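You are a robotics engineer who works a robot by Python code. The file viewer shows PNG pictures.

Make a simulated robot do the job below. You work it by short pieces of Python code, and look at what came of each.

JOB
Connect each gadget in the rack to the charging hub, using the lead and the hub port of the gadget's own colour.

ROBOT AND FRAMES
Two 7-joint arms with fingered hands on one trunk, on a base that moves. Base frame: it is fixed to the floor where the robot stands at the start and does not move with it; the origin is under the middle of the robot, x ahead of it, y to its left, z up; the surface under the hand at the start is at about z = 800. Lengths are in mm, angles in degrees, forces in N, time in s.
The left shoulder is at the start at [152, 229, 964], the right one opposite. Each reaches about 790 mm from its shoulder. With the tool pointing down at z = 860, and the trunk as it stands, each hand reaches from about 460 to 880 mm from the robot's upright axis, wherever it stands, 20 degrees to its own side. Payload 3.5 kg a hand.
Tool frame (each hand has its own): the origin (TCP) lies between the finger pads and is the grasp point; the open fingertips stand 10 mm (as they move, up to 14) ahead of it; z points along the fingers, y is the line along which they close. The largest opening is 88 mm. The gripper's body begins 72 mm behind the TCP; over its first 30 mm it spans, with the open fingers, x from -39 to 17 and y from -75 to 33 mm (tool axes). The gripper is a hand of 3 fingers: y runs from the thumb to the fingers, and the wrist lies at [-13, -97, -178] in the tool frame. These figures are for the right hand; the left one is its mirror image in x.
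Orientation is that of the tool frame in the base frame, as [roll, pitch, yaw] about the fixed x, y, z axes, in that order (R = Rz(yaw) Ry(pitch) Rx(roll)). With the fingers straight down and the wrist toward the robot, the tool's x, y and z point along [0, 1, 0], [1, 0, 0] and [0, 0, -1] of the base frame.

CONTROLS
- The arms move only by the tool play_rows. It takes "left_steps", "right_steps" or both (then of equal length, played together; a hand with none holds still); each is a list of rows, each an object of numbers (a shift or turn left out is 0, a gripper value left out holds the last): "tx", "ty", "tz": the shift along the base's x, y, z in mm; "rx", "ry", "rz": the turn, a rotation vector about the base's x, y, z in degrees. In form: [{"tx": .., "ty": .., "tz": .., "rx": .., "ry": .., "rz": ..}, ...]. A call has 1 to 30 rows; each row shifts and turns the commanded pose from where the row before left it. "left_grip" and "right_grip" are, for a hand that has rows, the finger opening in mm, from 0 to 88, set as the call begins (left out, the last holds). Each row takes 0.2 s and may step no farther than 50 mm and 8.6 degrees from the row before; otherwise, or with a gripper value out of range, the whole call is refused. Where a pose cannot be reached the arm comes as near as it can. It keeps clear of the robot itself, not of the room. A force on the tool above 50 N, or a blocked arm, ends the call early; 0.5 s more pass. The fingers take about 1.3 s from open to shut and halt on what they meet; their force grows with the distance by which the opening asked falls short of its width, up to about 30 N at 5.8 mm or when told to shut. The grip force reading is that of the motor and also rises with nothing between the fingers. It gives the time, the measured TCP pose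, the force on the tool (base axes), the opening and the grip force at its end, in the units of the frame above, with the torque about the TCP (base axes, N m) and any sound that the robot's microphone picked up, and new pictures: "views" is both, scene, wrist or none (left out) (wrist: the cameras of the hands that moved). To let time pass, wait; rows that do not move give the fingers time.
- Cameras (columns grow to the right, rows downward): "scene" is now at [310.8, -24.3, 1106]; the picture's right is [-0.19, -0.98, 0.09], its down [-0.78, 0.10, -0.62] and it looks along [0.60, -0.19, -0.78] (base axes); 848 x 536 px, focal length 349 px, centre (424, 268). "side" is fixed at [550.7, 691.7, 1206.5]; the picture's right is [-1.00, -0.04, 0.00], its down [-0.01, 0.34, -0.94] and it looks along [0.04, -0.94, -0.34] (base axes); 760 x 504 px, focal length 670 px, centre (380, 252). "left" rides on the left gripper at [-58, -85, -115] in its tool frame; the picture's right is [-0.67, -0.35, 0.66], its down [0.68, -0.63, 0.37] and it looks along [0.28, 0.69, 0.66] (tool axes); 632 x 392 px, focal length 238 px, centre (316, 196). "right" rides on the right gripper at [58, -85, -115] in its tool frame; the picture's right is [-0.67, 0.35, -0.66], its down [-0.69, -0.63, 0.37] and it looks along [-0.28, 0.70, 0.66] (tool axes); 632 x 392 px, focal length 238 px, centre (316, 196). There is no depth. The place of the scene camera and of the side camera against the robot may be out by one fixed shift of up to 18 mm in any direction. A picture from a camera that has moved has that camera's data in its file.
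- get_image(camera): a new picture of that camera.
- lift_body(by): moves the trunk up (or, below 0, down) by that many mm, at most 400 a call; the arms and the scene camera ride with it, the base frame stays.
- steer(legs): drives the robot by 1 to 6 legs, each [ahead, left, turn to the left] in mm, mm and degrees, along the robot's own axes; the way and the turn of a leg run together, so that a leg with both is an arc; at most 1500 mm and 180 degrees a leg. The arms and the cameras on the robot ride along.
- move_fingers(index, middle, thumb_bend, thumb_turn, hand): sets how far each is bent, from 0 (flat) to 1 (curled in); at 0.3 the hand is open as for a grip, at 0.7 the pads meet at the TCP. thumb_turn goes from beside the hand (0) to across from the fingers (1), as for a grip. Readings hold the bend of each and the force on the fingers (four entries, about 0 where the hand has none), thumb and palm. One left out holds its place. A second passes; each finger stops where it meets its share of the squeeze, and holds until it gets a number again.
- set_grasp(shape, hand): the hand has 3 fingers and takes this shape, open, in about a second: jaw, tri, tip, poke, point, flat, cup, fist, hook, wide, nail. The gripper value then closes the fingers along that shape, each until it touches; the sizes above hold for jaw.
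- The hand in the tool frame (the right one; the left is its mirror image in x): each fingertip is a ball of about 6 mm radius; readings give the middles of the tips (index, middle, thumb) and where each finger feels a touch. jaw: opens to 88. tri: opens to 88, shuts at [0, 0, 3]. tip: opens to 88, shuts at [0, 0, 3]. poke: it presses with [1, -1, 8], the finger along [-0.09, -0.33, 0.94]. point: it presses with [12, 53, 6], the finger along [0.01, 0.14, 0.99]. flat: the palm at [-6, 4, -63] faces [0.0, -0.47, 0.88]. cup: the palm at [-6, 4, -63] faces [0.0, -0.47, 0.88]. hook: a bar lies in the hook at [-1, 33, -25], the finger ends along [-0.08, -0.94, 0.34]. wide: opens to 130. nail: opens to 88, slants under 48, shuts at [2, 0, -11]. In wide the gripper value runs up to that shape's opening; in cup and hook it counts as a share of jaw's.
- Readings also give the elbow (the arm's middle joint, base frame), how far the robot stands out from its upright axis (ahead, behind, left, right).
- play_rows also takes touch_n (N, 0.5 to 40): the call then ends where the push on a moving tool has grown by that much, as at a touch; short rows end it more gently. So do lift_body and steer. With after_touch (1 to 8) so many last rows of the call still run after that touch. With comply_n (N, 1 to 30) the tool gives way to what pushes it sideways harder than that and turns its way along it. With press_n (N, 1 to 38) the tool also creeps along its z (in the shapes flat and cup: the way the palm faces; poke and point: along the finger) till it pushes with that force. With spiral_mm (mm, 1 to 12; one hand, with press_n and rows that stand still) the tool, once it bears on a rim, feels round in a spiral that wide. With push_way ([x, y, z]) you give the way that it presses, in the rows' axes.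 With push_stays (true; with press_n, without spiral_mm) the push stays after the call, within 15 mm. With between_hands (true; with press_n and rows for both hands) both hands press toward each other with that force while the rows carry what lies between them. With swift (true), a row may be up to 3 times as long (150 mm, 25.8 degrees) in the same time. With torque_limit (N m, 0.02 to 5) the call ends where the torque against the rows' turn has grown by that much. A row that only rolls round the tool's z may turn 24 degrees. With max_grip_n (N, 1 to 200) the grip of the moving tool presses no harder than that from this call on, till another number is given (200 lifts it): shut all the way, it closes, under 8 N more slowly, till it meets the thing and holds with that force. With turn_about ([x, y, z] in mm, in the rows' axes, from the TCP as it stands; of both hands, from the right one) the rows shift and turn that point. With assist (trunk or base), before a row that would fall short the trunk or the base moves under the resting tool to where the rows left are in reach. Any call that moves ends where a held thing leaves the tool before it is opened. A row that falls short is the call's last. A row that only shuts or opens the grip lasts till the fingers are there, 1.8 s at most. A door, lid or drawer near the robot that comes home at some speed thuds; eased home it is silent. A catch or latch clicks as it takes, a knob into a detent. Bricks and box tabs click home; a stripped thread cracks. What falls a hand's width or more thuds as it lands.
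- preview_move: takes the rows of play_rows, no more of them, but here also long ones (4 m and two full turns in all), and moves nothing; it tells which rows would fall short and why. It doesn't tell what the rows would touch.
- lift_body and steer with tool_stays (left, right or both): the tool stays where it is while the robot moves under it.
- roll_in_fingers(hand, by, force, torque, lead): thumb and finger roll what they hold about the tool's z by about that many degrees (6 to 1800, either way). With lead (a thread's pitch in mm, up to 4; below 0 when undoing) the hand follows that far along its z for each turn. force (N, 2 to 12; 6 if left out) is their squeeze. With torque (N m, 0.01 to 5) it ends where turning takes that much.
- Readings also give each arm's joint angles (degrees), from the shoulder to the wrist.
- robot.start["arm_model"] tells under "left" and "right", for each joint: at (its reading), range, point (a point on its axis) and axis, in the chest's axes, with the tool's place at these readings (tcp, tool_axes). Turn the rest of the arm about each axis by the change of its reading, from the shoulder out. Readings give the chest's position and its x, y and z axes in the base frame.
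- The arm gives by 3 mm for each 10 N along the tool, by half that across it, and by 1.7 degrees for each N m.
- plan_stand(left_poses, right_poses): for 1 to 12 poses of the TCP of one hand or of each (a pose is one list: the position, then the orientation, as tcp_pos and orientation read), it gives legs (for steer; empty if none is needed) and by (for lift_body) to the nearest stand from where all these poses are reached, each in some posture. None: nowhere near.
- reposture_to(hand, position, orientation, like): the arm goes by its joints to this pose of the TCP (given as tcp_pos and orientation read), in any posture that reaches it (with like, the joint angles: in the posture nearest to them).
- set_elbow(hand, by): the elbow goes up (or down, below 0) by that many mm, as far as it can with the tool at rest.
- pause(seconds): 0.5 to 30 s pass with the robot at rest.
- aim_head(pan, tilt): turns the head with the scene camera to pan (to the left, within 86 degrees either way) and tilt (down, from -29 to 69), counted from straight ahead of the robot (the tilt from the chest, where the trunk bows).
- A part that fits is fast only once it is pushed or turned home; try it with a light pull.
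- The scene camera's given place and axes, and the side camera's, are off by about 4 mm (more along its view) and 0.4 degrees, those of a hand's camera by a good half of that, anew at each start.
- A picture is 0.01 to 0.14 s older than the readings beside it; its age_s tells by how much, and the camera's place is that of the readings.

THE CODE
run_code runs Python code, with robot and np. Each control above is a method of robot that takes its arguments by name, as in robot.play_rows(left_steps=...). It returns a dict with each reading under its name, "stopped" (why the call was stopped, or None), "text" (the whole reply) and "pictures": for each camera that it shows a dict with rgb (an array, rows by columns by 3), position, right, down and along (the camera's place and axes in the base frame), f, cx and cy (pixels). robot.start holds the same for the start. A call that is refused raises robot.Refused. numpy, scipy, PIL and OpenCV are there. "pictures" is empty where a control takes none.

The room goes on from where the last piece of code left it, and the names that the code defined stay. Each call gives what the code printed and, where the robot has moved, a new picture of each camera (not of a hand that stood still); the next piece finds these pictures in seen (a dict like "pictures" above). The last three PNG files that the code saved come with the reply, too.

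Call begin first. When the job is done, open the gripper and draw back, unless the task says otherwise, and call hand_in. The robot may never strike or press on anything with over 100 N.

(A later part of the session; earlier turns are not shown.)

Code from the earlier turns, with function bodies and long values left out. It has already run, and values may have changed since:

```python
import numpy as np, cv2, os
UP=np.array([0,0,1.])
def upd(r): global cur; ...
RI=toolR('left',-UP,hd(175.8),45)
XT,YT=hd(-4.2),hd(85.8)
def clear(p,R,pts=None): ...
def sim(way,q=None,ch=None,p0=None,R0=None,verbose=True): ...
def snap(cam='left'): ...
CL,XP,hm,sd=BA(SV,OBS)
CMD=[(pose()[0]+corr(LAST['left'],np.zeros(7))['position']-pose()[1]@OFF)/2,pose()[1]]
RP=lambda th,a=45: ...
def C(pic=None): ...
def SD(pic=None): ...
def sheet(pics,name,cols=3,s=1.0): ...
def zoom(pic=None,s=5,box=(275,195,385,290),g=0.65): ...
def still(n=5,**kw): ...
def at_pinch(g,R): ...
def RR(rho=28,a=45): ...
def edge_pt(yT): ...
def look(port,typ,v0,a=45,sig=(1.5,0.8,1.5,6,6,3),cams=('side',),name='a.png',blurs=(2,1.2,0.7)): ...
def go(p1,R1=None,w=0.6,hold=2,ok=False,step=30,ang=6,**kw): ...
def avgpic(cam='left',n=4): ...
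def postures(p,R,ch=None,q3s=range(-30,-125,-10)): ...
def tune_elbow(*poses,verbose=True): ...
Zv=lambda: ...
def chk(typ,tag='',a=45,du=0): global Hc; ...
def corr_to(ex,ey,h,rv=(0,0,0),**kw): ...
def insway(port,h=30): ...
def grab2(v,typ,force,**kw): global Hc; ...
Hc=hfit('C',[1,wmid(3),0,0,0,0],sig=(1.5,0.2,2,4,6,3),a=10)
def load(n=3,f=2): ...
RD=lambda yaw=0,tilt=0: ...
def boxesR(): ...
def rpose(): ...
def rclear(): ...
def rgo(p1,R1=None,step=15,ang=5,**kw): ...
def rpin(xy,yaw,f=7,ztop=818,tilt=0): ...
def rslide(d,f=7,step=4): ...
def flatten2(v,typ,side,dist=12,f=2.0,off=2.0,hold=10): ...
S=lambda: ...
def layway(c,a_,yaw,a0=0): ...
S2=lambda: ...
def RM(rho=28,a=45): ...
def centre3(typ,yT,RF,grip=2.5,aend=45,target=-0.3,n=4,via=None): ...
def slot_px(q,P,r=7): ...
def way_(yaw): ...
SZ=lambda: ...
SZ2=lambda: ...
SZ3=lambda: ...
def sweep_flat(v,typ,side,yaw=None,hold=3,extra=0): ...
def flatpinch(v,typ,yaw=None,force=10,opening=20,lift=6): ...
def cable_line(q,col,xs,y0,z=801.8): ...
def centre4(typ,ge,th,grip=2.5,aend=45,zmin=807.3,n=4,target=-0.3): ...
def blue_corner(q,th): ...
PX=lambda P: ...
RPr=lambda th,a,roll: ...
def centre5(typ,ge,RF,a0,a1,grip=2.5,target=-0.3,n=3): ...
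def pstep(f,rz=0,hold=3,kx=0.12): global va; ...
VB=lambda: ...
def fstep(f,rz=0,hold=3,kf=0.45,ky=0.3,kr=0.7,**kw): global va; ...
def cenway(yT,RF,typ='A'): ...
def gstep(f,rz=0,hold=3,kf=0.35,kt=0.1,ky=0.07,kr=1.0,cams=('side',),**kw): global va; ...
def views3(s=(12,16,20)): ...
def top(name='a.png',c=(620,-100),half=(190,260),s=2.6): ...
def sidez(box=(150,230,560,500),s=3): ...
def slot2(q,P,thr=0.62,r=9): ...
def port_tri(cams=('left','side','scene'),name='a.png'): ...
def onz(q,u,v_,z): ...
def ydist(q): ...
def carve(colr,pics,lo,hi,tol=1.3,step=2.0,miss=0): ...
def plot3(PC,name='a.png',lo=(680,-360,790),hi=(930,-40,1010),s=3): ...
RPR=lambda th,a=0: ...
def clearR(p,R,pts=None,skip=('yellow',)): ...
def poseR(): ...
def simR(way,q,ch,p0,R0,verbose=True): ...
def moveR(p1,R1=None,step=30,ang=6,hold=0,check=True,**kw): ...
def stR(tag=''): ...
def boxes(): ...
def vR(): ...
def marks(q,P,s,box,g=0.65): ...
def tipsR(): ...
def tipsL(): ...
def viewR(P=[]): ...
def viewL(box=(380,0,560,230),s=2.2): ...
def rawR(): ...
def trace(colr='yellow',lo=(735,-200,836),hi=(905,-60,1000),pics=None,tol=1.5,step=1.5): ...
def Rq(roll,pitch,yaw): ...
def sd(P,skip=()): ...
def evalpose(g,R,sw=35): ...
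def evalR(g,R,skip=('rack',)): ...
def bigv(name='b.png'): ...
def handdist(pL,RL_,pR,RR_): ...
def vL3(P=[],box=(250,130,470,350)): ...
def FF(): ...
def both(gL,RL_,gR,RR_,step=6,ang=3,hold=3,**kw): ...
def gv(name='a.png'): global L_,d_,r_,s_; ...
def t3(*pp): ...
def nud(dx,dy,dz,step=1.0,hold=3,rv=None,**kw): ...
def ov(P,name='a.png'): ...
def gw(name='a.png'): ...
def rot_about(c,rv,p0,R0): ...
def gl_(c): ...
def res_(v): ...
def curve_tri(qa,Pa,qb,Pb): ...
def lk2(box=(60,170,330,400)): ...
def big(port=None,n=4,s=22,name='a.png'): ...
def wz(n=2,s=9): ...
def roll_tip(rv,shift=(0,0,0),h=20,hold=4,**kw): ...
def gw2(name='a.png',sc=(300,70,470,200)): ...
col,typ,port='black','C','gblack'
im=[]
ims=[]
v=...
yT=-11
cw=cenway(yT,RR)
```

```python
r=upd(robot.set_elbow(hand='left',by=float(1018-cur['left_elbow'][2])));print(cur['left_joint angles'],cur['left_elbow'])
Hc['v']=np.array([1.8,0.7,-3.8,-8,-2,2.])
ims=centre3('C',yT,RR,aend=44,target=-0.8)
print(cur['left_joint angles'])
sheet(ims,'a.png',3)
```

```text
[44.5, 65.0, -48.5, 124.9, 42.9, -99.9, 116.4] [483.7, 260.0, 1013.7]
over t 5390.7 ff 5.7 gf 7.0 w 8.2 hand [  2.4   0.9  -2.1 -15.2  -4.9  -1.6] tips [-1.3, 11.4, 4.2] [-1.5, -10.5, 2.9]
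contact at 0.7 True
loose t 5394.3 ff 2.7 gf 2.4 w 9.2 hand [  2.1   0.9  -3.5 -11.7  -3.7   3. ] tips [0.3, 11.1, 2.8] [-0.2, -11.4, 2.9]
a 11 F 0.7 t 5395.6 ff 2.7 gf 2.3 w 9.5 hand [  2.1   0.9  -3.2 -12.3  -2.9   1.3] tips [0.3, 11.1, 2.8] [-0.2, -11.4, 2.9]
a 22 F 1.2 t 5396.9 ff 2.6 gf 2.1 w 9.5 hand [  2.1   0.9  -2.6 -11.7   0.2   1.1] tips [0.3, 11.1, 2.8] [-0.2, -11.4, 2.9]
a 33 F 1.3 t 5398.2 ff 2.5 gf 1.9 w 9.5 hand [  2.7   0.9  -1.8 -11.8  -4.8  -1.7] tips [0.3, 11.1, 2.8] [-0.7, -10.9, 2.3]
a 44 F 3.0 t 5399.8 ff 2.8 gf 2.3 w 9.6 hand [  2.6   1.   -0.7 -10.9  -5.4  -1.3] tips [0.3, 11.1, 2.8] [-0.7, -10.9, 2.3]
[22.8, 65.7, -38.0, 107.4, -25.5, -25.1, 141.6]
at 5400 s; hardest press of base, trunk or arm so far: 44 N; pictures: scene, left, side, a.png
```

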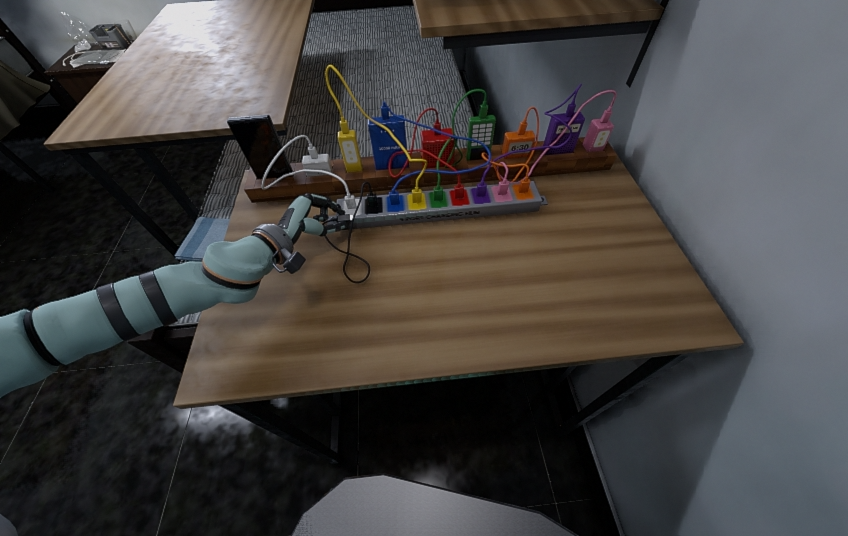

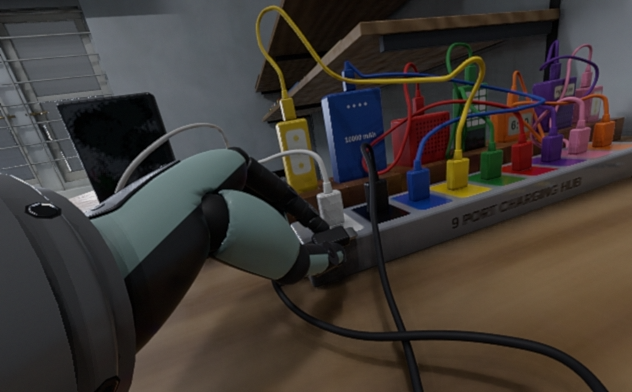

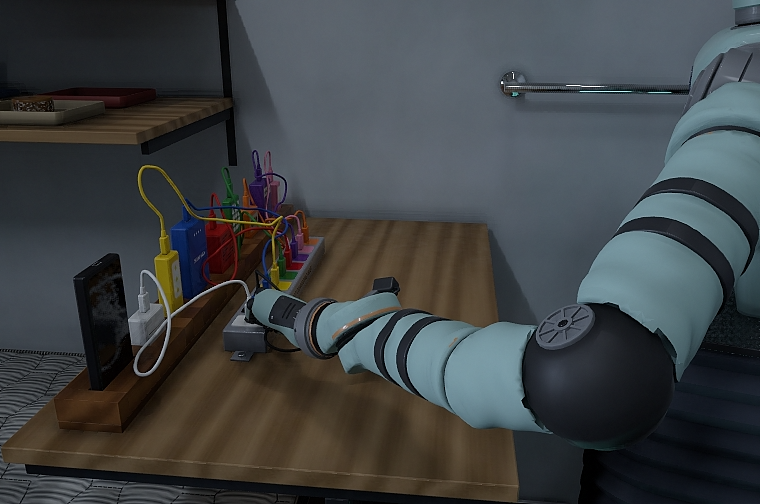

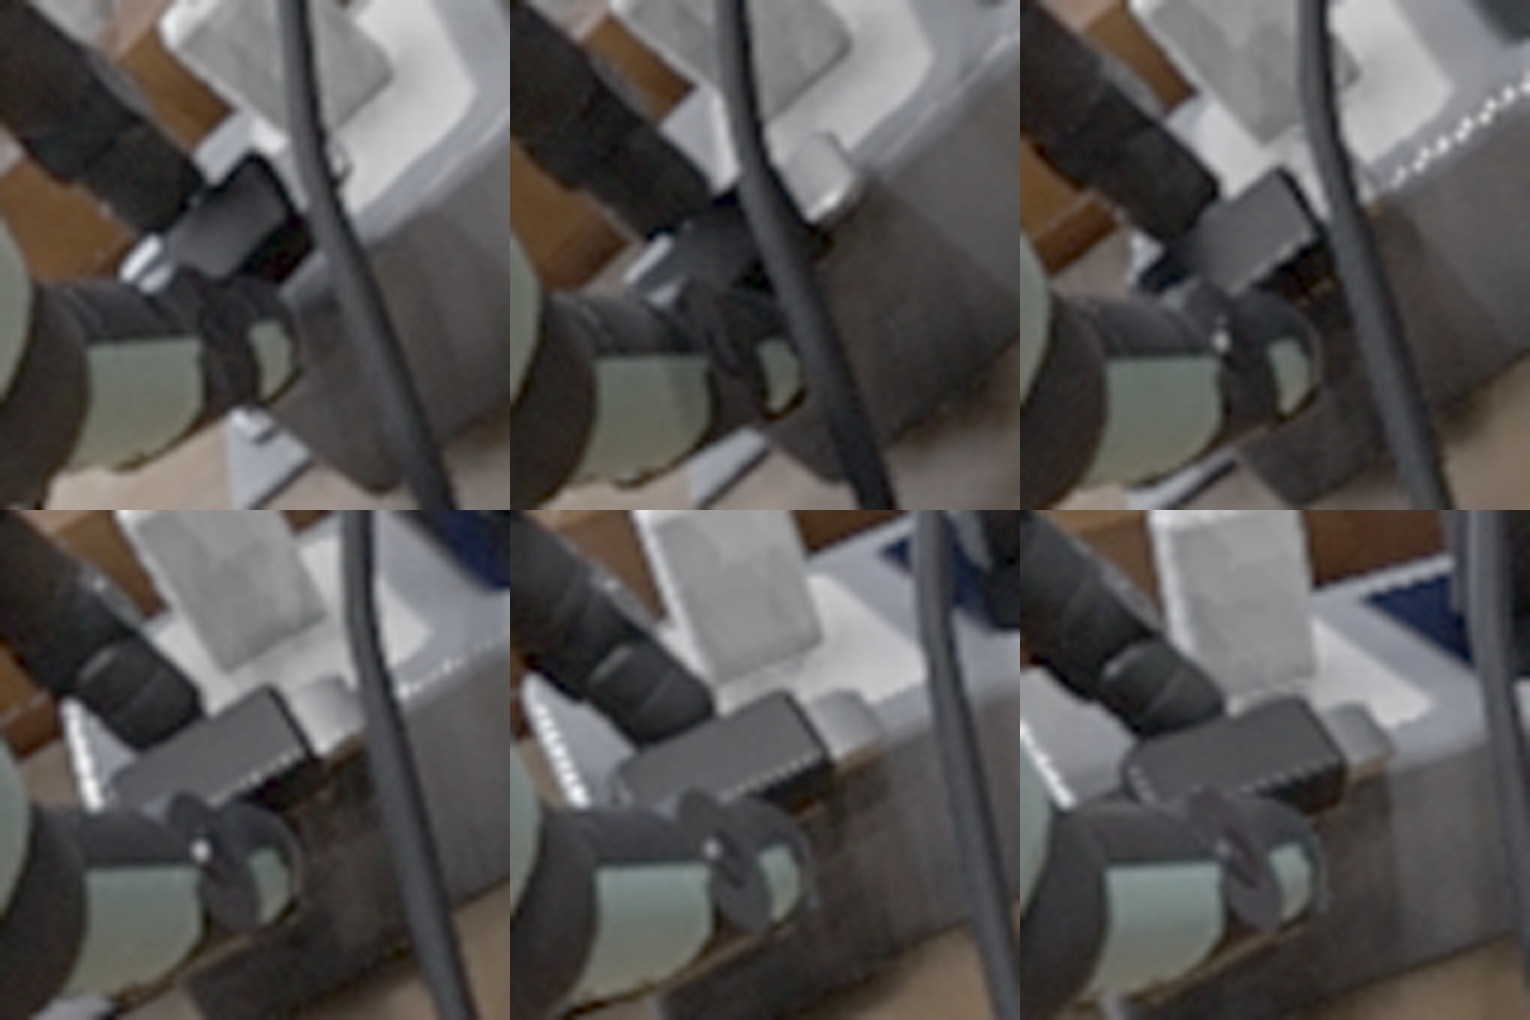

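```python
still(6,left_grip=0,max_grip_n=9.5);v=chk('C','tight')
go(CMD[0]+RR()[1]*14+YT*4,step=4);v=chk('C','lift')
P=XP[port]
way=[at_pinch([680,-40,875],RR(16,15)[0]),at_pinch([675,-20,910],RP(225,-12)),at_pinch([695,0,965],RP(192,-33)),at_pinch([750,25,1010],RI),at_pinch([805,48,1018],RI),at_pinch(P+XT*0+[0,1,44],RI)]
q,e,wst=sim(way);assert e<2 and wst[0]>10
ims=[]
for p_,R_ in way[:3]:
    go(p_,R_,step=9,ang=5);v=chk('C','way');ims+=[zoom(SD(avgpic('side',2)),1.6,(100,130,420,420)),zoom(C(snap()),1.05,(150,0,632,392)),Zv()]
sheet(ims,'b.png',3,1)
```

```text
tight t 5401.0 ff 9.3 gf 9.8 w 8.6 hand [ 2.6  1.  -1.1 -9.8 -6.9 -2.3] tips [-1.0, 10.0, 2.8] [-0.1, -9.8, 2.7]
lift t 5402.4 ff 9.0 gf 9.4 w 8.3 hand [ 2.3  1.1 -2.  -8.6 -7.9 -3.3] tips [-1.0, 10.0, 2.8] [0.5, -10.0, 2.3]
   [679.26 -39.17 877.79] q [ 52.  81. -60. 126.  37. -70. 123.] err 0.1 elb [ 475.  297. 1091.] (32.1, 'hub', 'h12')
   [674.56 -20.44 912.93] q [ 73.  87. -70. 121.  73. -61.  56.] err 0.1 elb [ 481.  289. 1155.] (32.1, 'hub', 'h12')
   [693.4   -0.34 967.52] q [ 74.  97. -69. 123.  77. -41.   5.] err 0.1 elb [ 445.  318. 1185.] (32.1, 'hub', 'h12')
   [ 747.88   25.16 1012.12] q [ 75. 100. -69. 110. 112. -28. -56.] err 0.3 elb [ 433.  325. 1194.] (32.1, 'hub', 'h12')
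   [ 802.88   48.16 1020.12] q [ 74.  95. -66.  94. 129. -35. -74.] err 0.3 elb [ 455.  311. 1179.] (32.1, 'hub', 'h12')
   [ 852.41   65.24 1007.  ] q [ 72.  87. -63.  77. 138. -42. -85.] err 0.3 elb [ 482.  289. 1155.] (32.1, 'hub', 'h12')
elbow 996.3 -> 1048.3 
way t 5405.2 ff 8.3 gf 9.7 w 8.5 hand [ 3.2  1.1 -1.2  0.2 -8.4 -2. ] tips [-1.0, 10.0, 2.8] [-1.3, -11.1, 1.5]
way t 5408.4 ff 8.3 gf 9.7 w 8.5 hand [ 3.2  1.3 -1.4  3.9 -3.2  2.4] tips [-1.0, 10.0, 2.8] [-1.3, -11.1, 1.5]
way t 5410.5 ff 8.1 gf 9.3 w 8.3 hand [ 4.   1.5 -1.6 -7.4 -7.8  1.9] tips [-1.0, 10.0, 2.8] [-1.4, -9.8, 3.3]
at 5411 s; hardest press of base, trunk or arm so far: 44 N; pictures: scene, left, side, b.png
```

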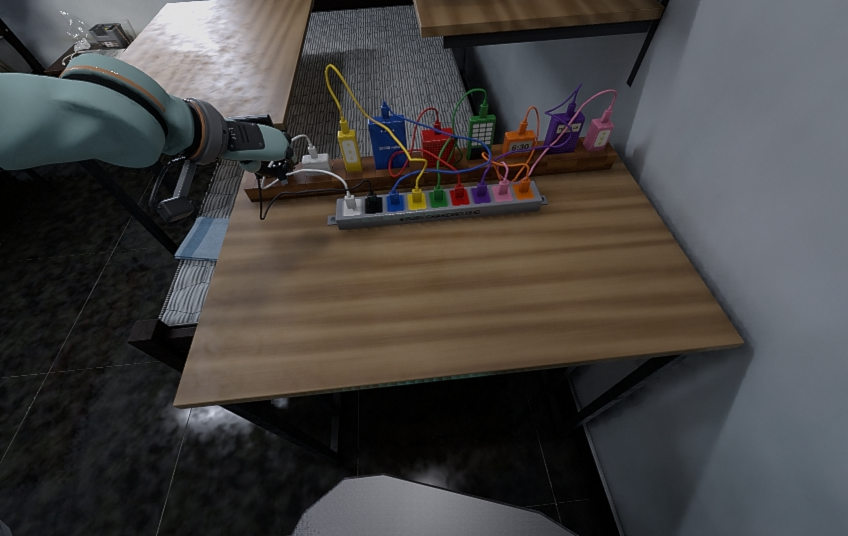

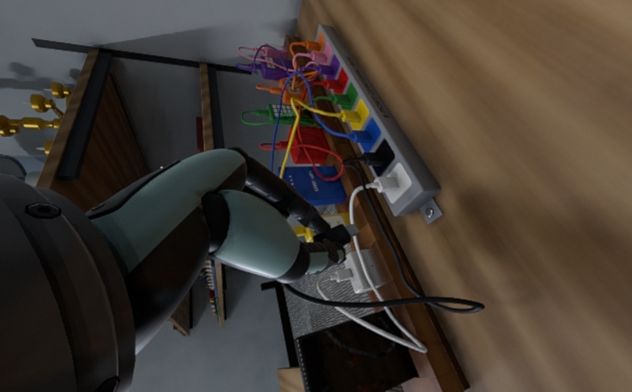

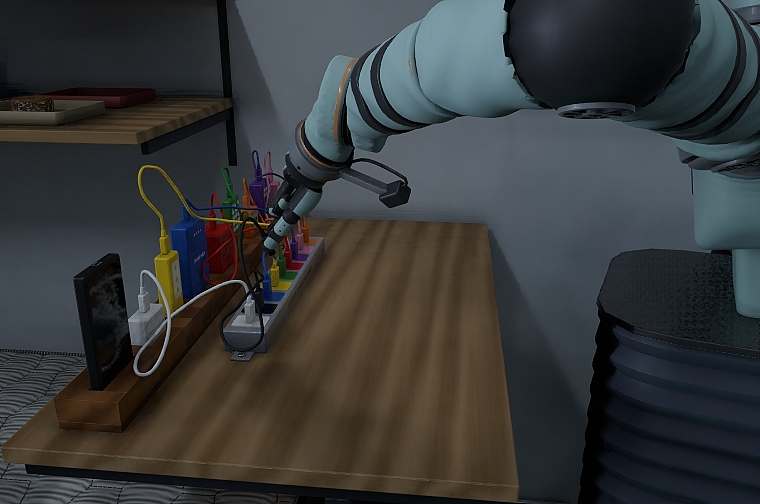

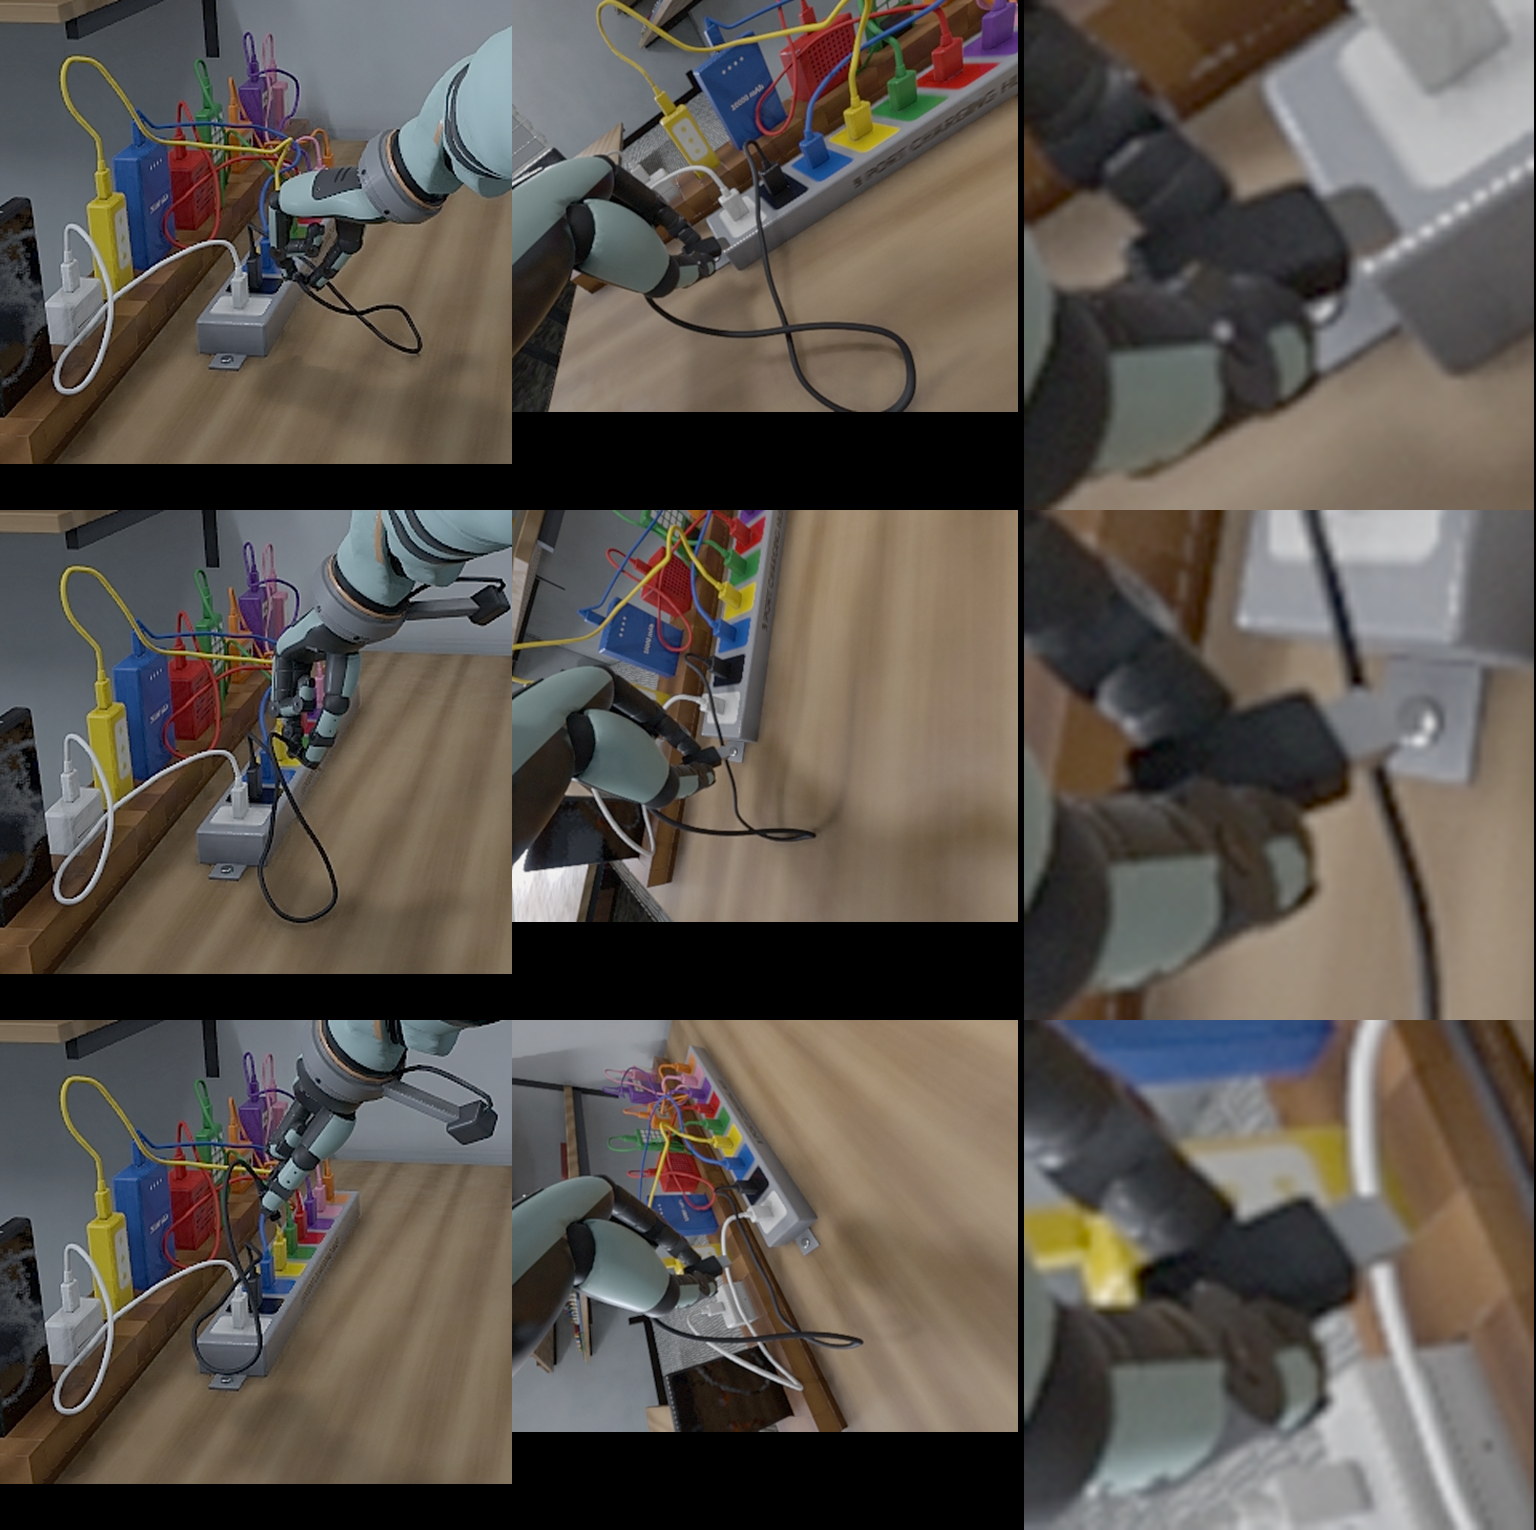

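```python
ims=[]
for p_,R_ in way[3:5]:
    go(p_,R_,step=7,ang=4);v=chk('C','way');print(cur['left_ft_force']);ims+=[zoom(SD(avgpic('side',2)),1.8,(50,120,330,400)),zoom(C(snap()),1.05,(150,0,632,392)),Zv()]
sheet(ims,'b.png',3,1)
```

```text
way t 5413.9 ff 8.7 gf 9.2 w 7.9 hand [  4.4   1.7  -1.9   1.  -10.4   3.1] tips [-1.0, 10.0, 2.8] [-1.4, -9.8, 3.3]
[-0.5, 0.6, 1.1]
way t 5416.8 ff 9.1 gf 9.5 w 8.9 hand [ 4.   1.8 -2.3  2.6 -9.7  0.6] tips [-1.0, 10.0, 2.8] [-0.6, -10.0, 2.5]
[0.0, 0.5, 0.3]
at 5417 s; hardest press of base, trunk or arm so far: 44 N; pictures: scene, left, side, b.png
```

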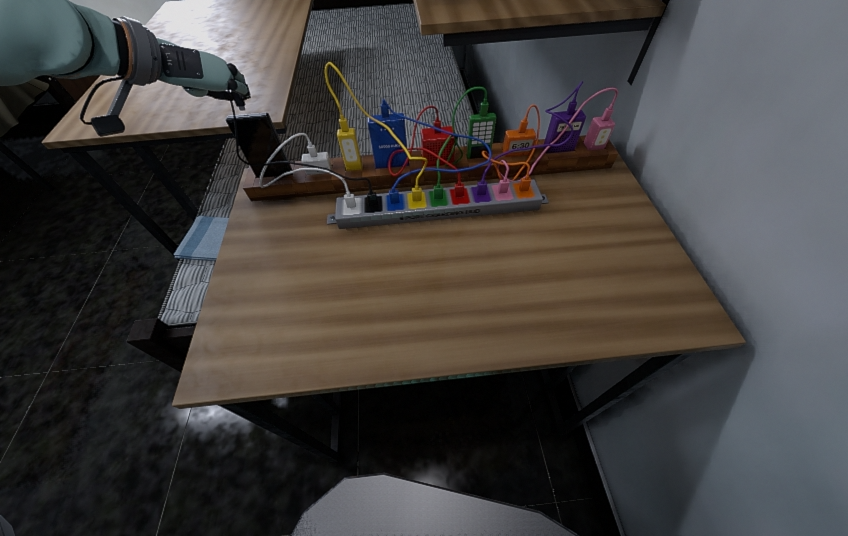

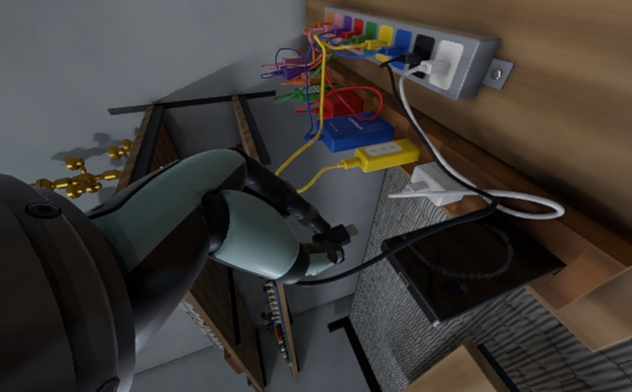

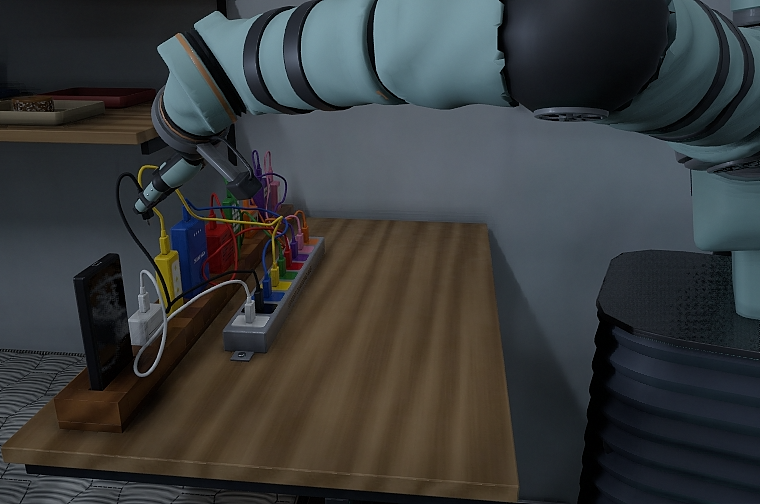

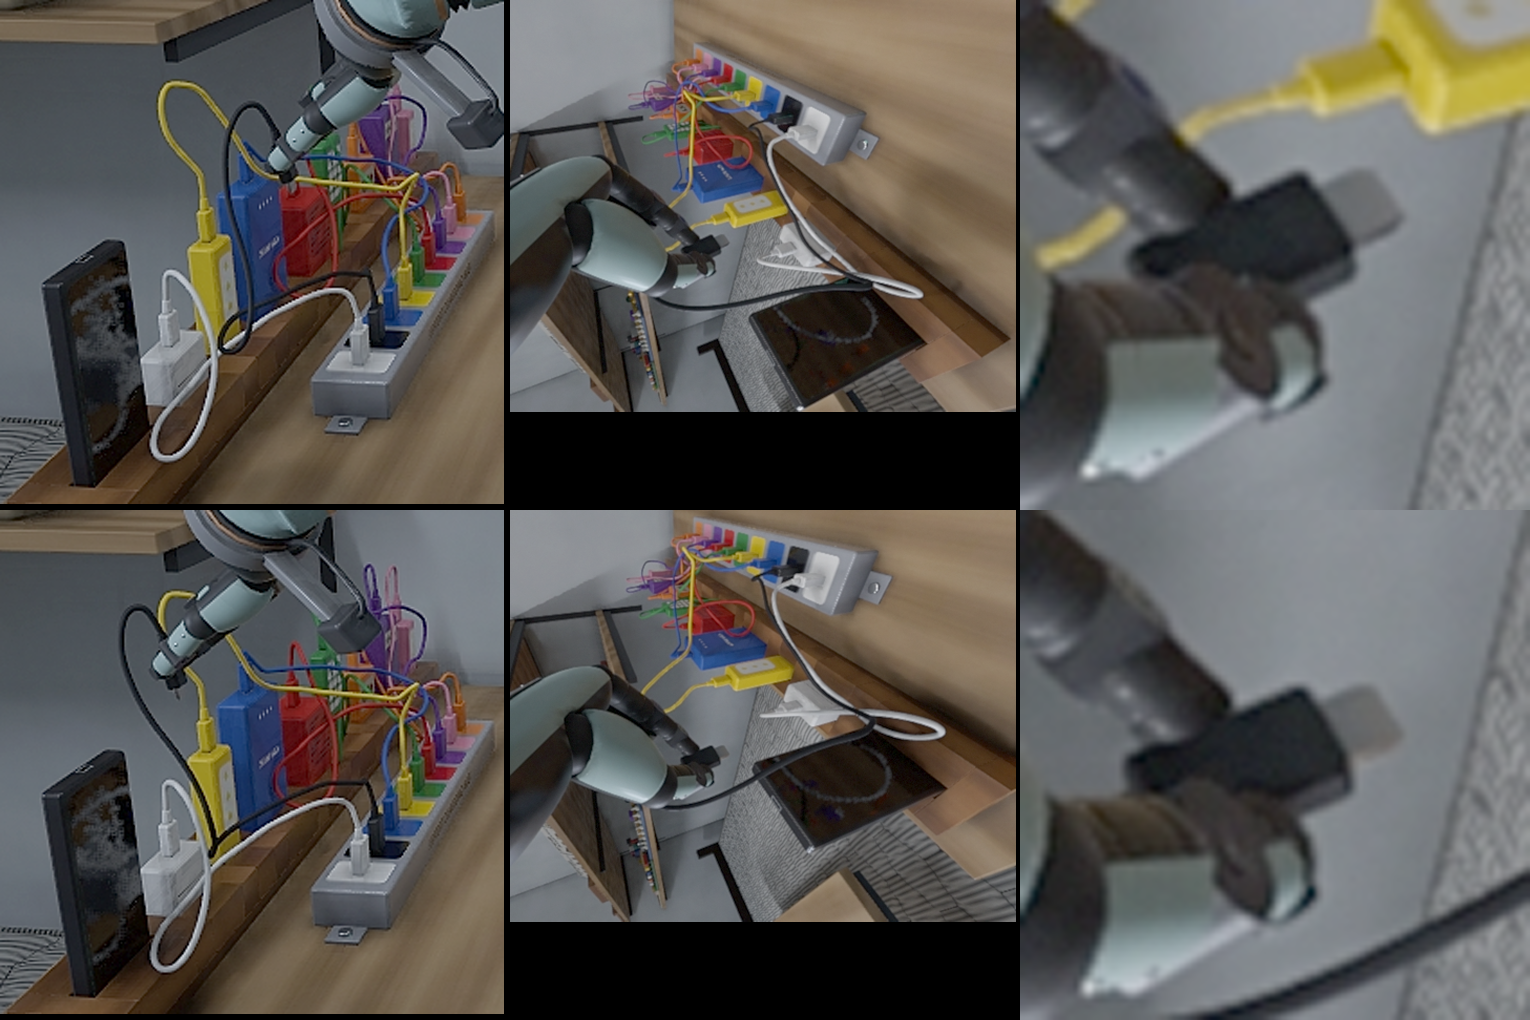

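```python
go(*at_pinch(P+XT*-22+[0,-3,50],RI),step=6);a=zoom(SD(avgpic('side',2)),2.2,(50,120,330,400))
go(*way[5],step=5,ang=4)
tune_elbow(*insway(port,40))
Hc['v']=np.array([3.5,0.6,-1.5,0,-8,1.]);v=chk('C','hover')
Lk=look(port,typ,Hc['v'],sig=(1.5,0.6,1.5,5,8,4),cams=('side',))
sheet([a,zoom(SD(avgpic('side',2)),2.2,(50,120,330,400))],'b.png',2)
```

```text
elbow: q3 -30 score 37 dz -72 [ 52  79 -29  78 120 -56 -71] 1100
hover t 5422.1 ff 8.3 gf 9.9 w 8.9 hand [  3.6   0.7  -0.6  10.6 -10.    3.9] tips [-1.0, 10.0, 2.8] [-0.7, -9.9, 3.9]
no ports seen
hand [ 3.82  1.39 -1.15 22.42 -4.42  6.75] shift [ 0.96  0.41 -0.15] | tip-port (x,y,z) [-1.15, -3.89, 23.85] tilt [ -6.61   5.   -22.43] tool-cmd [-0.42 -0.47  0.41]
at 5422 s; hardest press of base, trunk or arm so far: 44 N; pictures: scene, left, side, a.png, b.png
```

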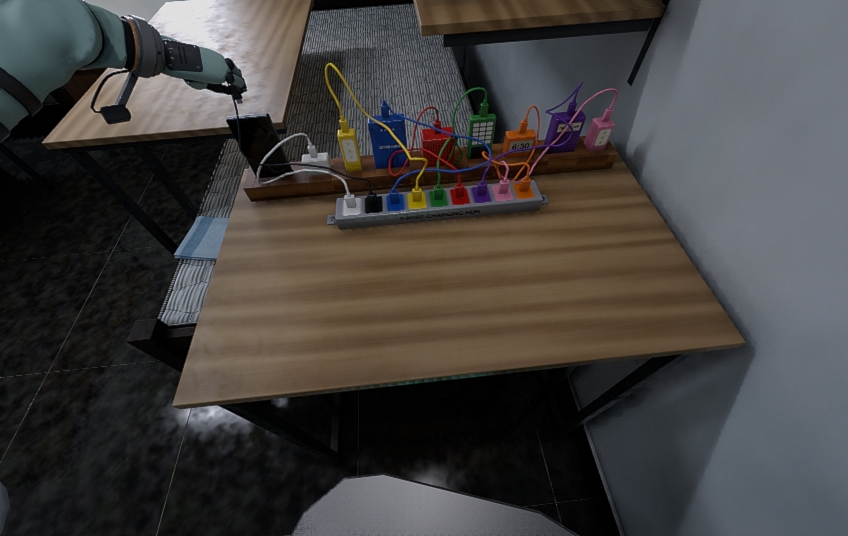

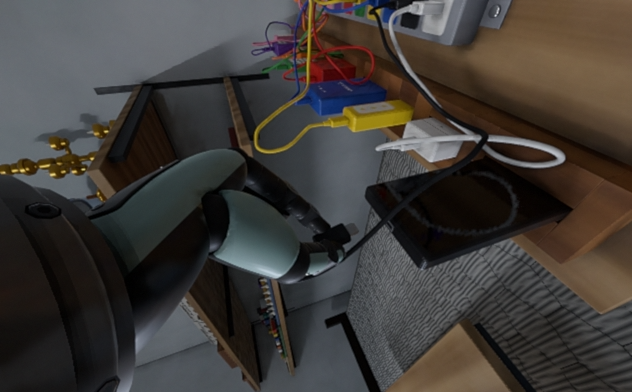

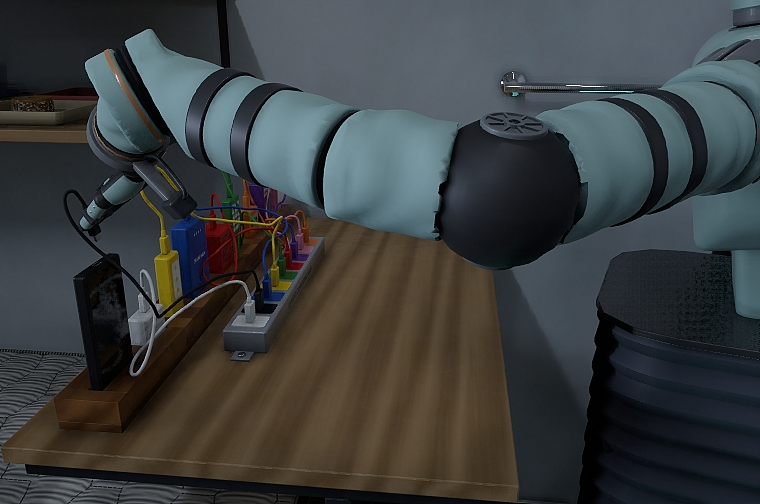

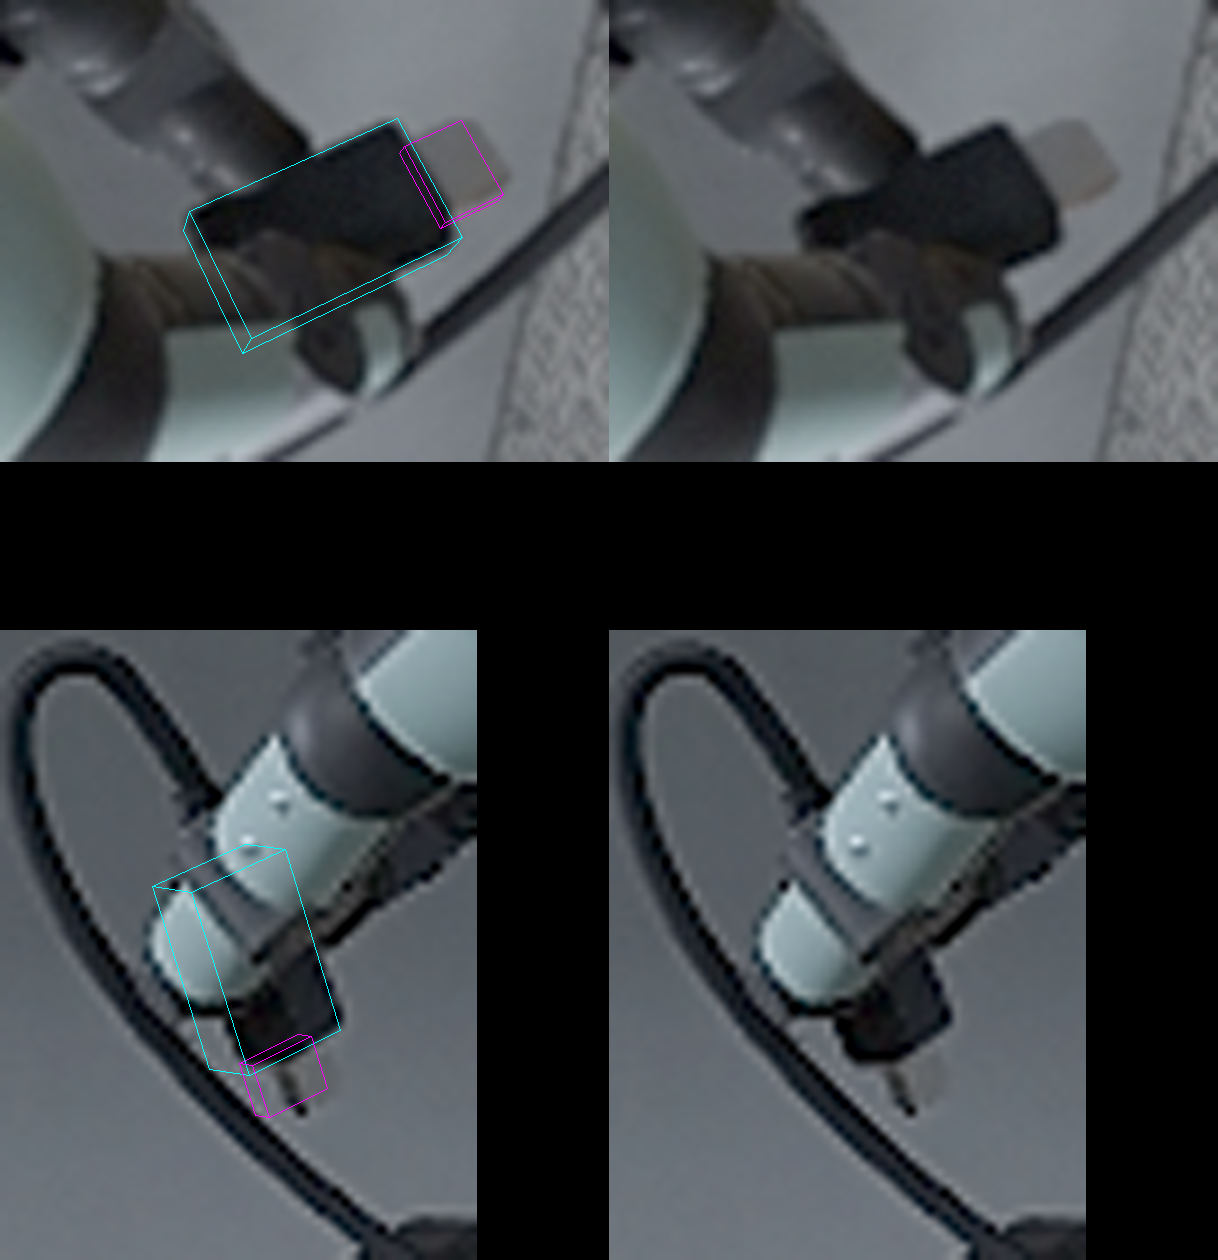

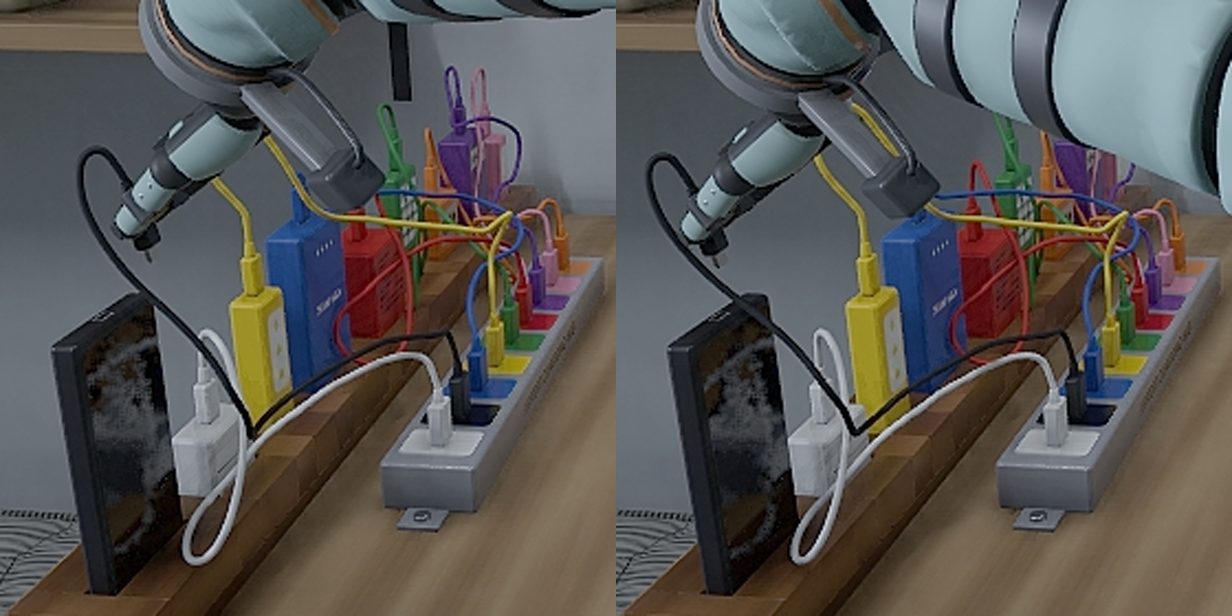

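```python
corr_to(1.0,-1.5,18,rv=-YT*12+XT*2)
Lk=look(port,typ,np.array([3.6,0.4,-1.2,0,-12,2.]),sig=(1.5,0.4,1.2,2,6,3),cams=('side',))
print(cur['left_joint angles'],cur['left_fingertips'])
```

```text
no ports seen
hand [ 3.05  0.26 -0.29  0.52 -6.36  0.79] shift [-0.26 -0.28  0.01] | tip-port (x,y,z) [0.1, 1.88, 18.69] tilt [ 0.86 -5.49 -0.46] tool-cmd [-0.02  0.21  0.54]
[42.3, 80.7, -24.3, 86.9, 110.3, -40.1, -78.2] [[-1.0, 10.0, 2.8], [6.9, -1.5, -50.0], [-1.0, -10.3, 1.6]]
at 5424 s; hardest press of base, trunk or arm so far: 44 N; pictures: scene, left, side, a.png
```

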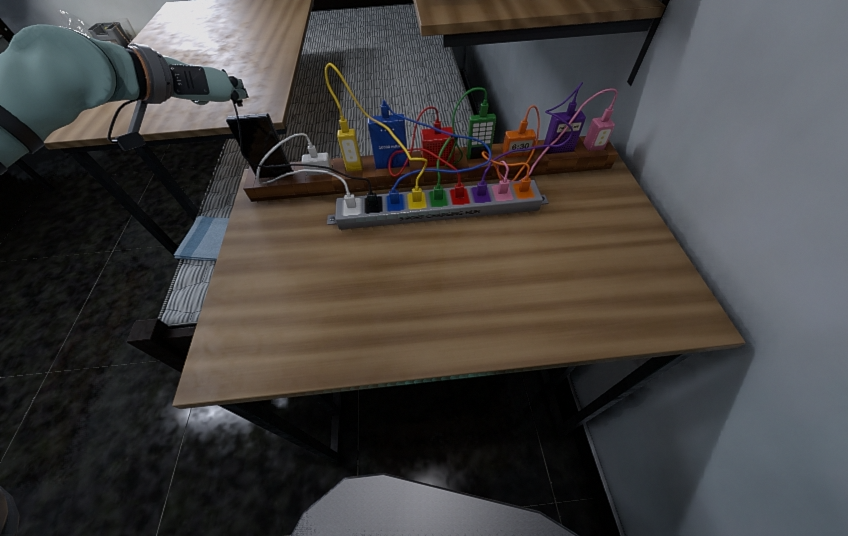

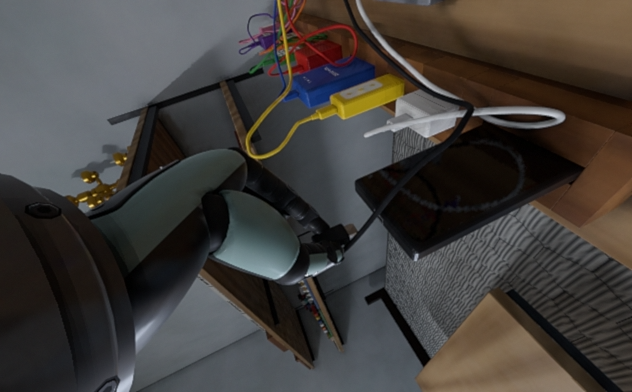

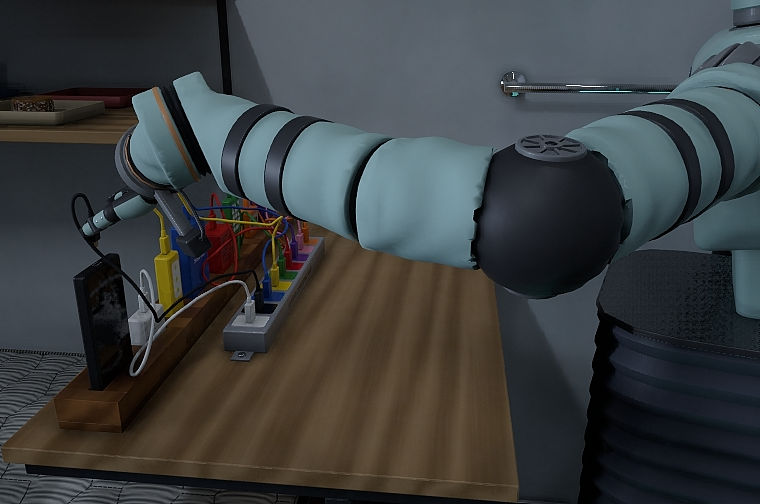

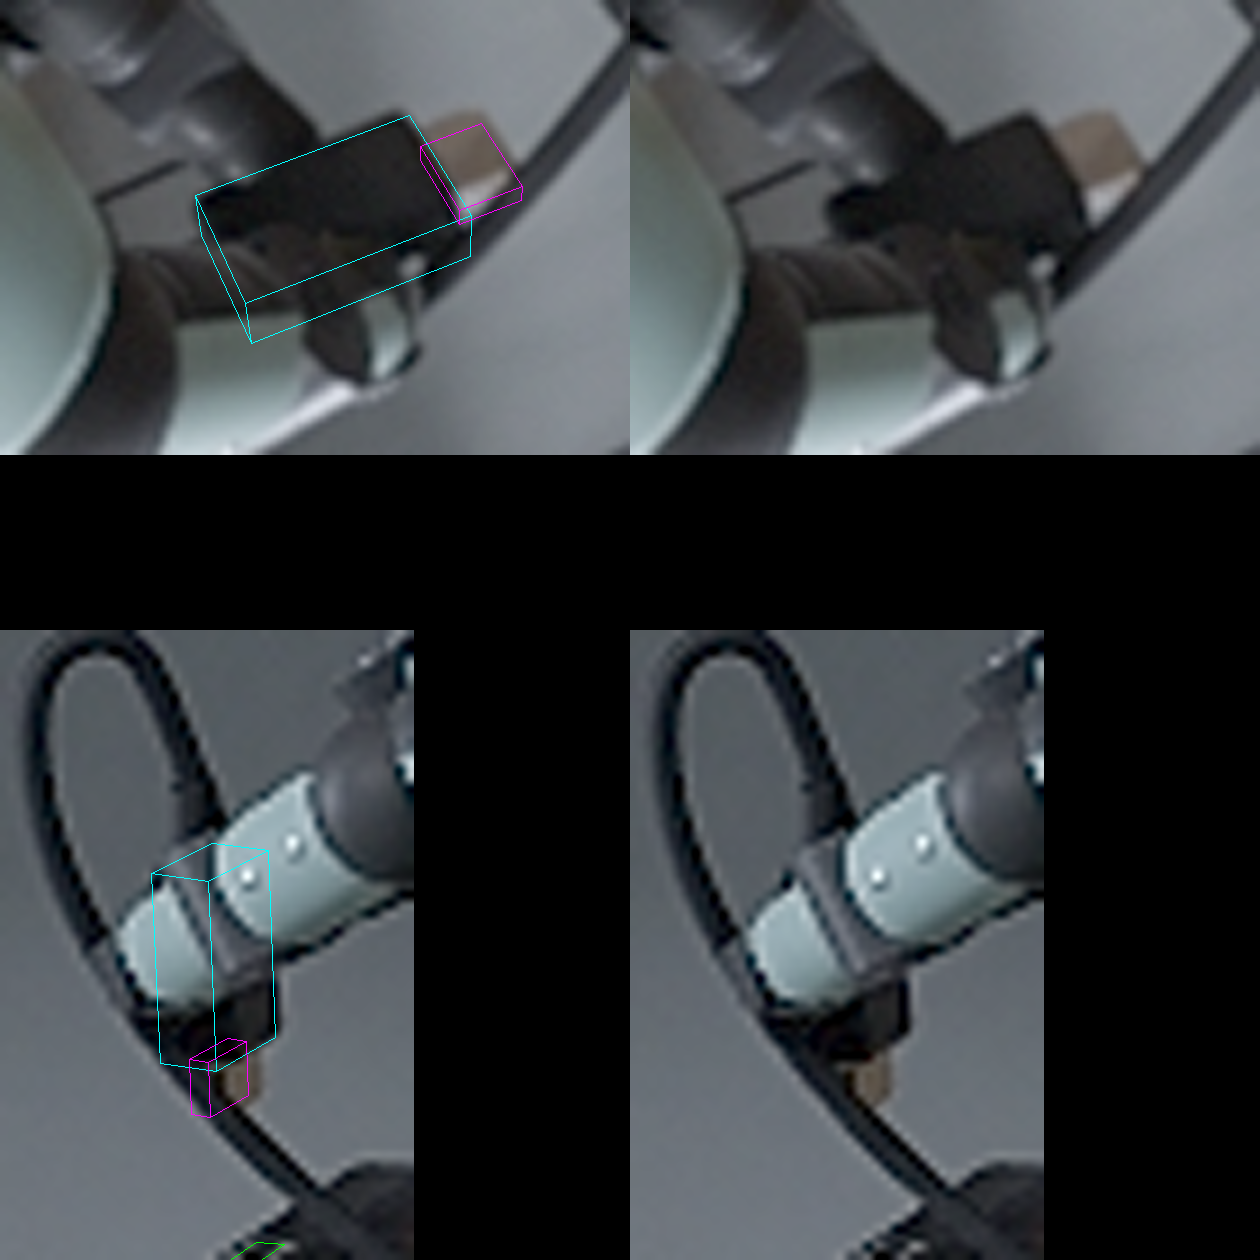

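```python
def lk3(): return [zoom(SD(avgpic('side',2)),3.2,(50,175,200,345)),zoom(C(snap()),2,(270,90,520,330)),Zv()]
H0=(CMD[0].copy(),CMD[1].copy());ims=[]
go(H0[0]+XT*16-UP*4,step=3,touch_n=2);ims+=lk3()
go(H0[0]+XT*34-UP*8,step=3,touch_n=2);ims+=lk3();print(cur['left_ft_force'],clear(*CMD))
go(H0[0]+XT*10,step=3);go(*H0,step=3);ims+=lk3()
sheet(ims,'a.png',3,1)
```

```text
[-1.0, 0.0, 0.3] (30.9, 'black', 'h12')
at 5431 s; hardest press of base, trunk or arm so far: 44 N; pictures: scene, side, a.png
```

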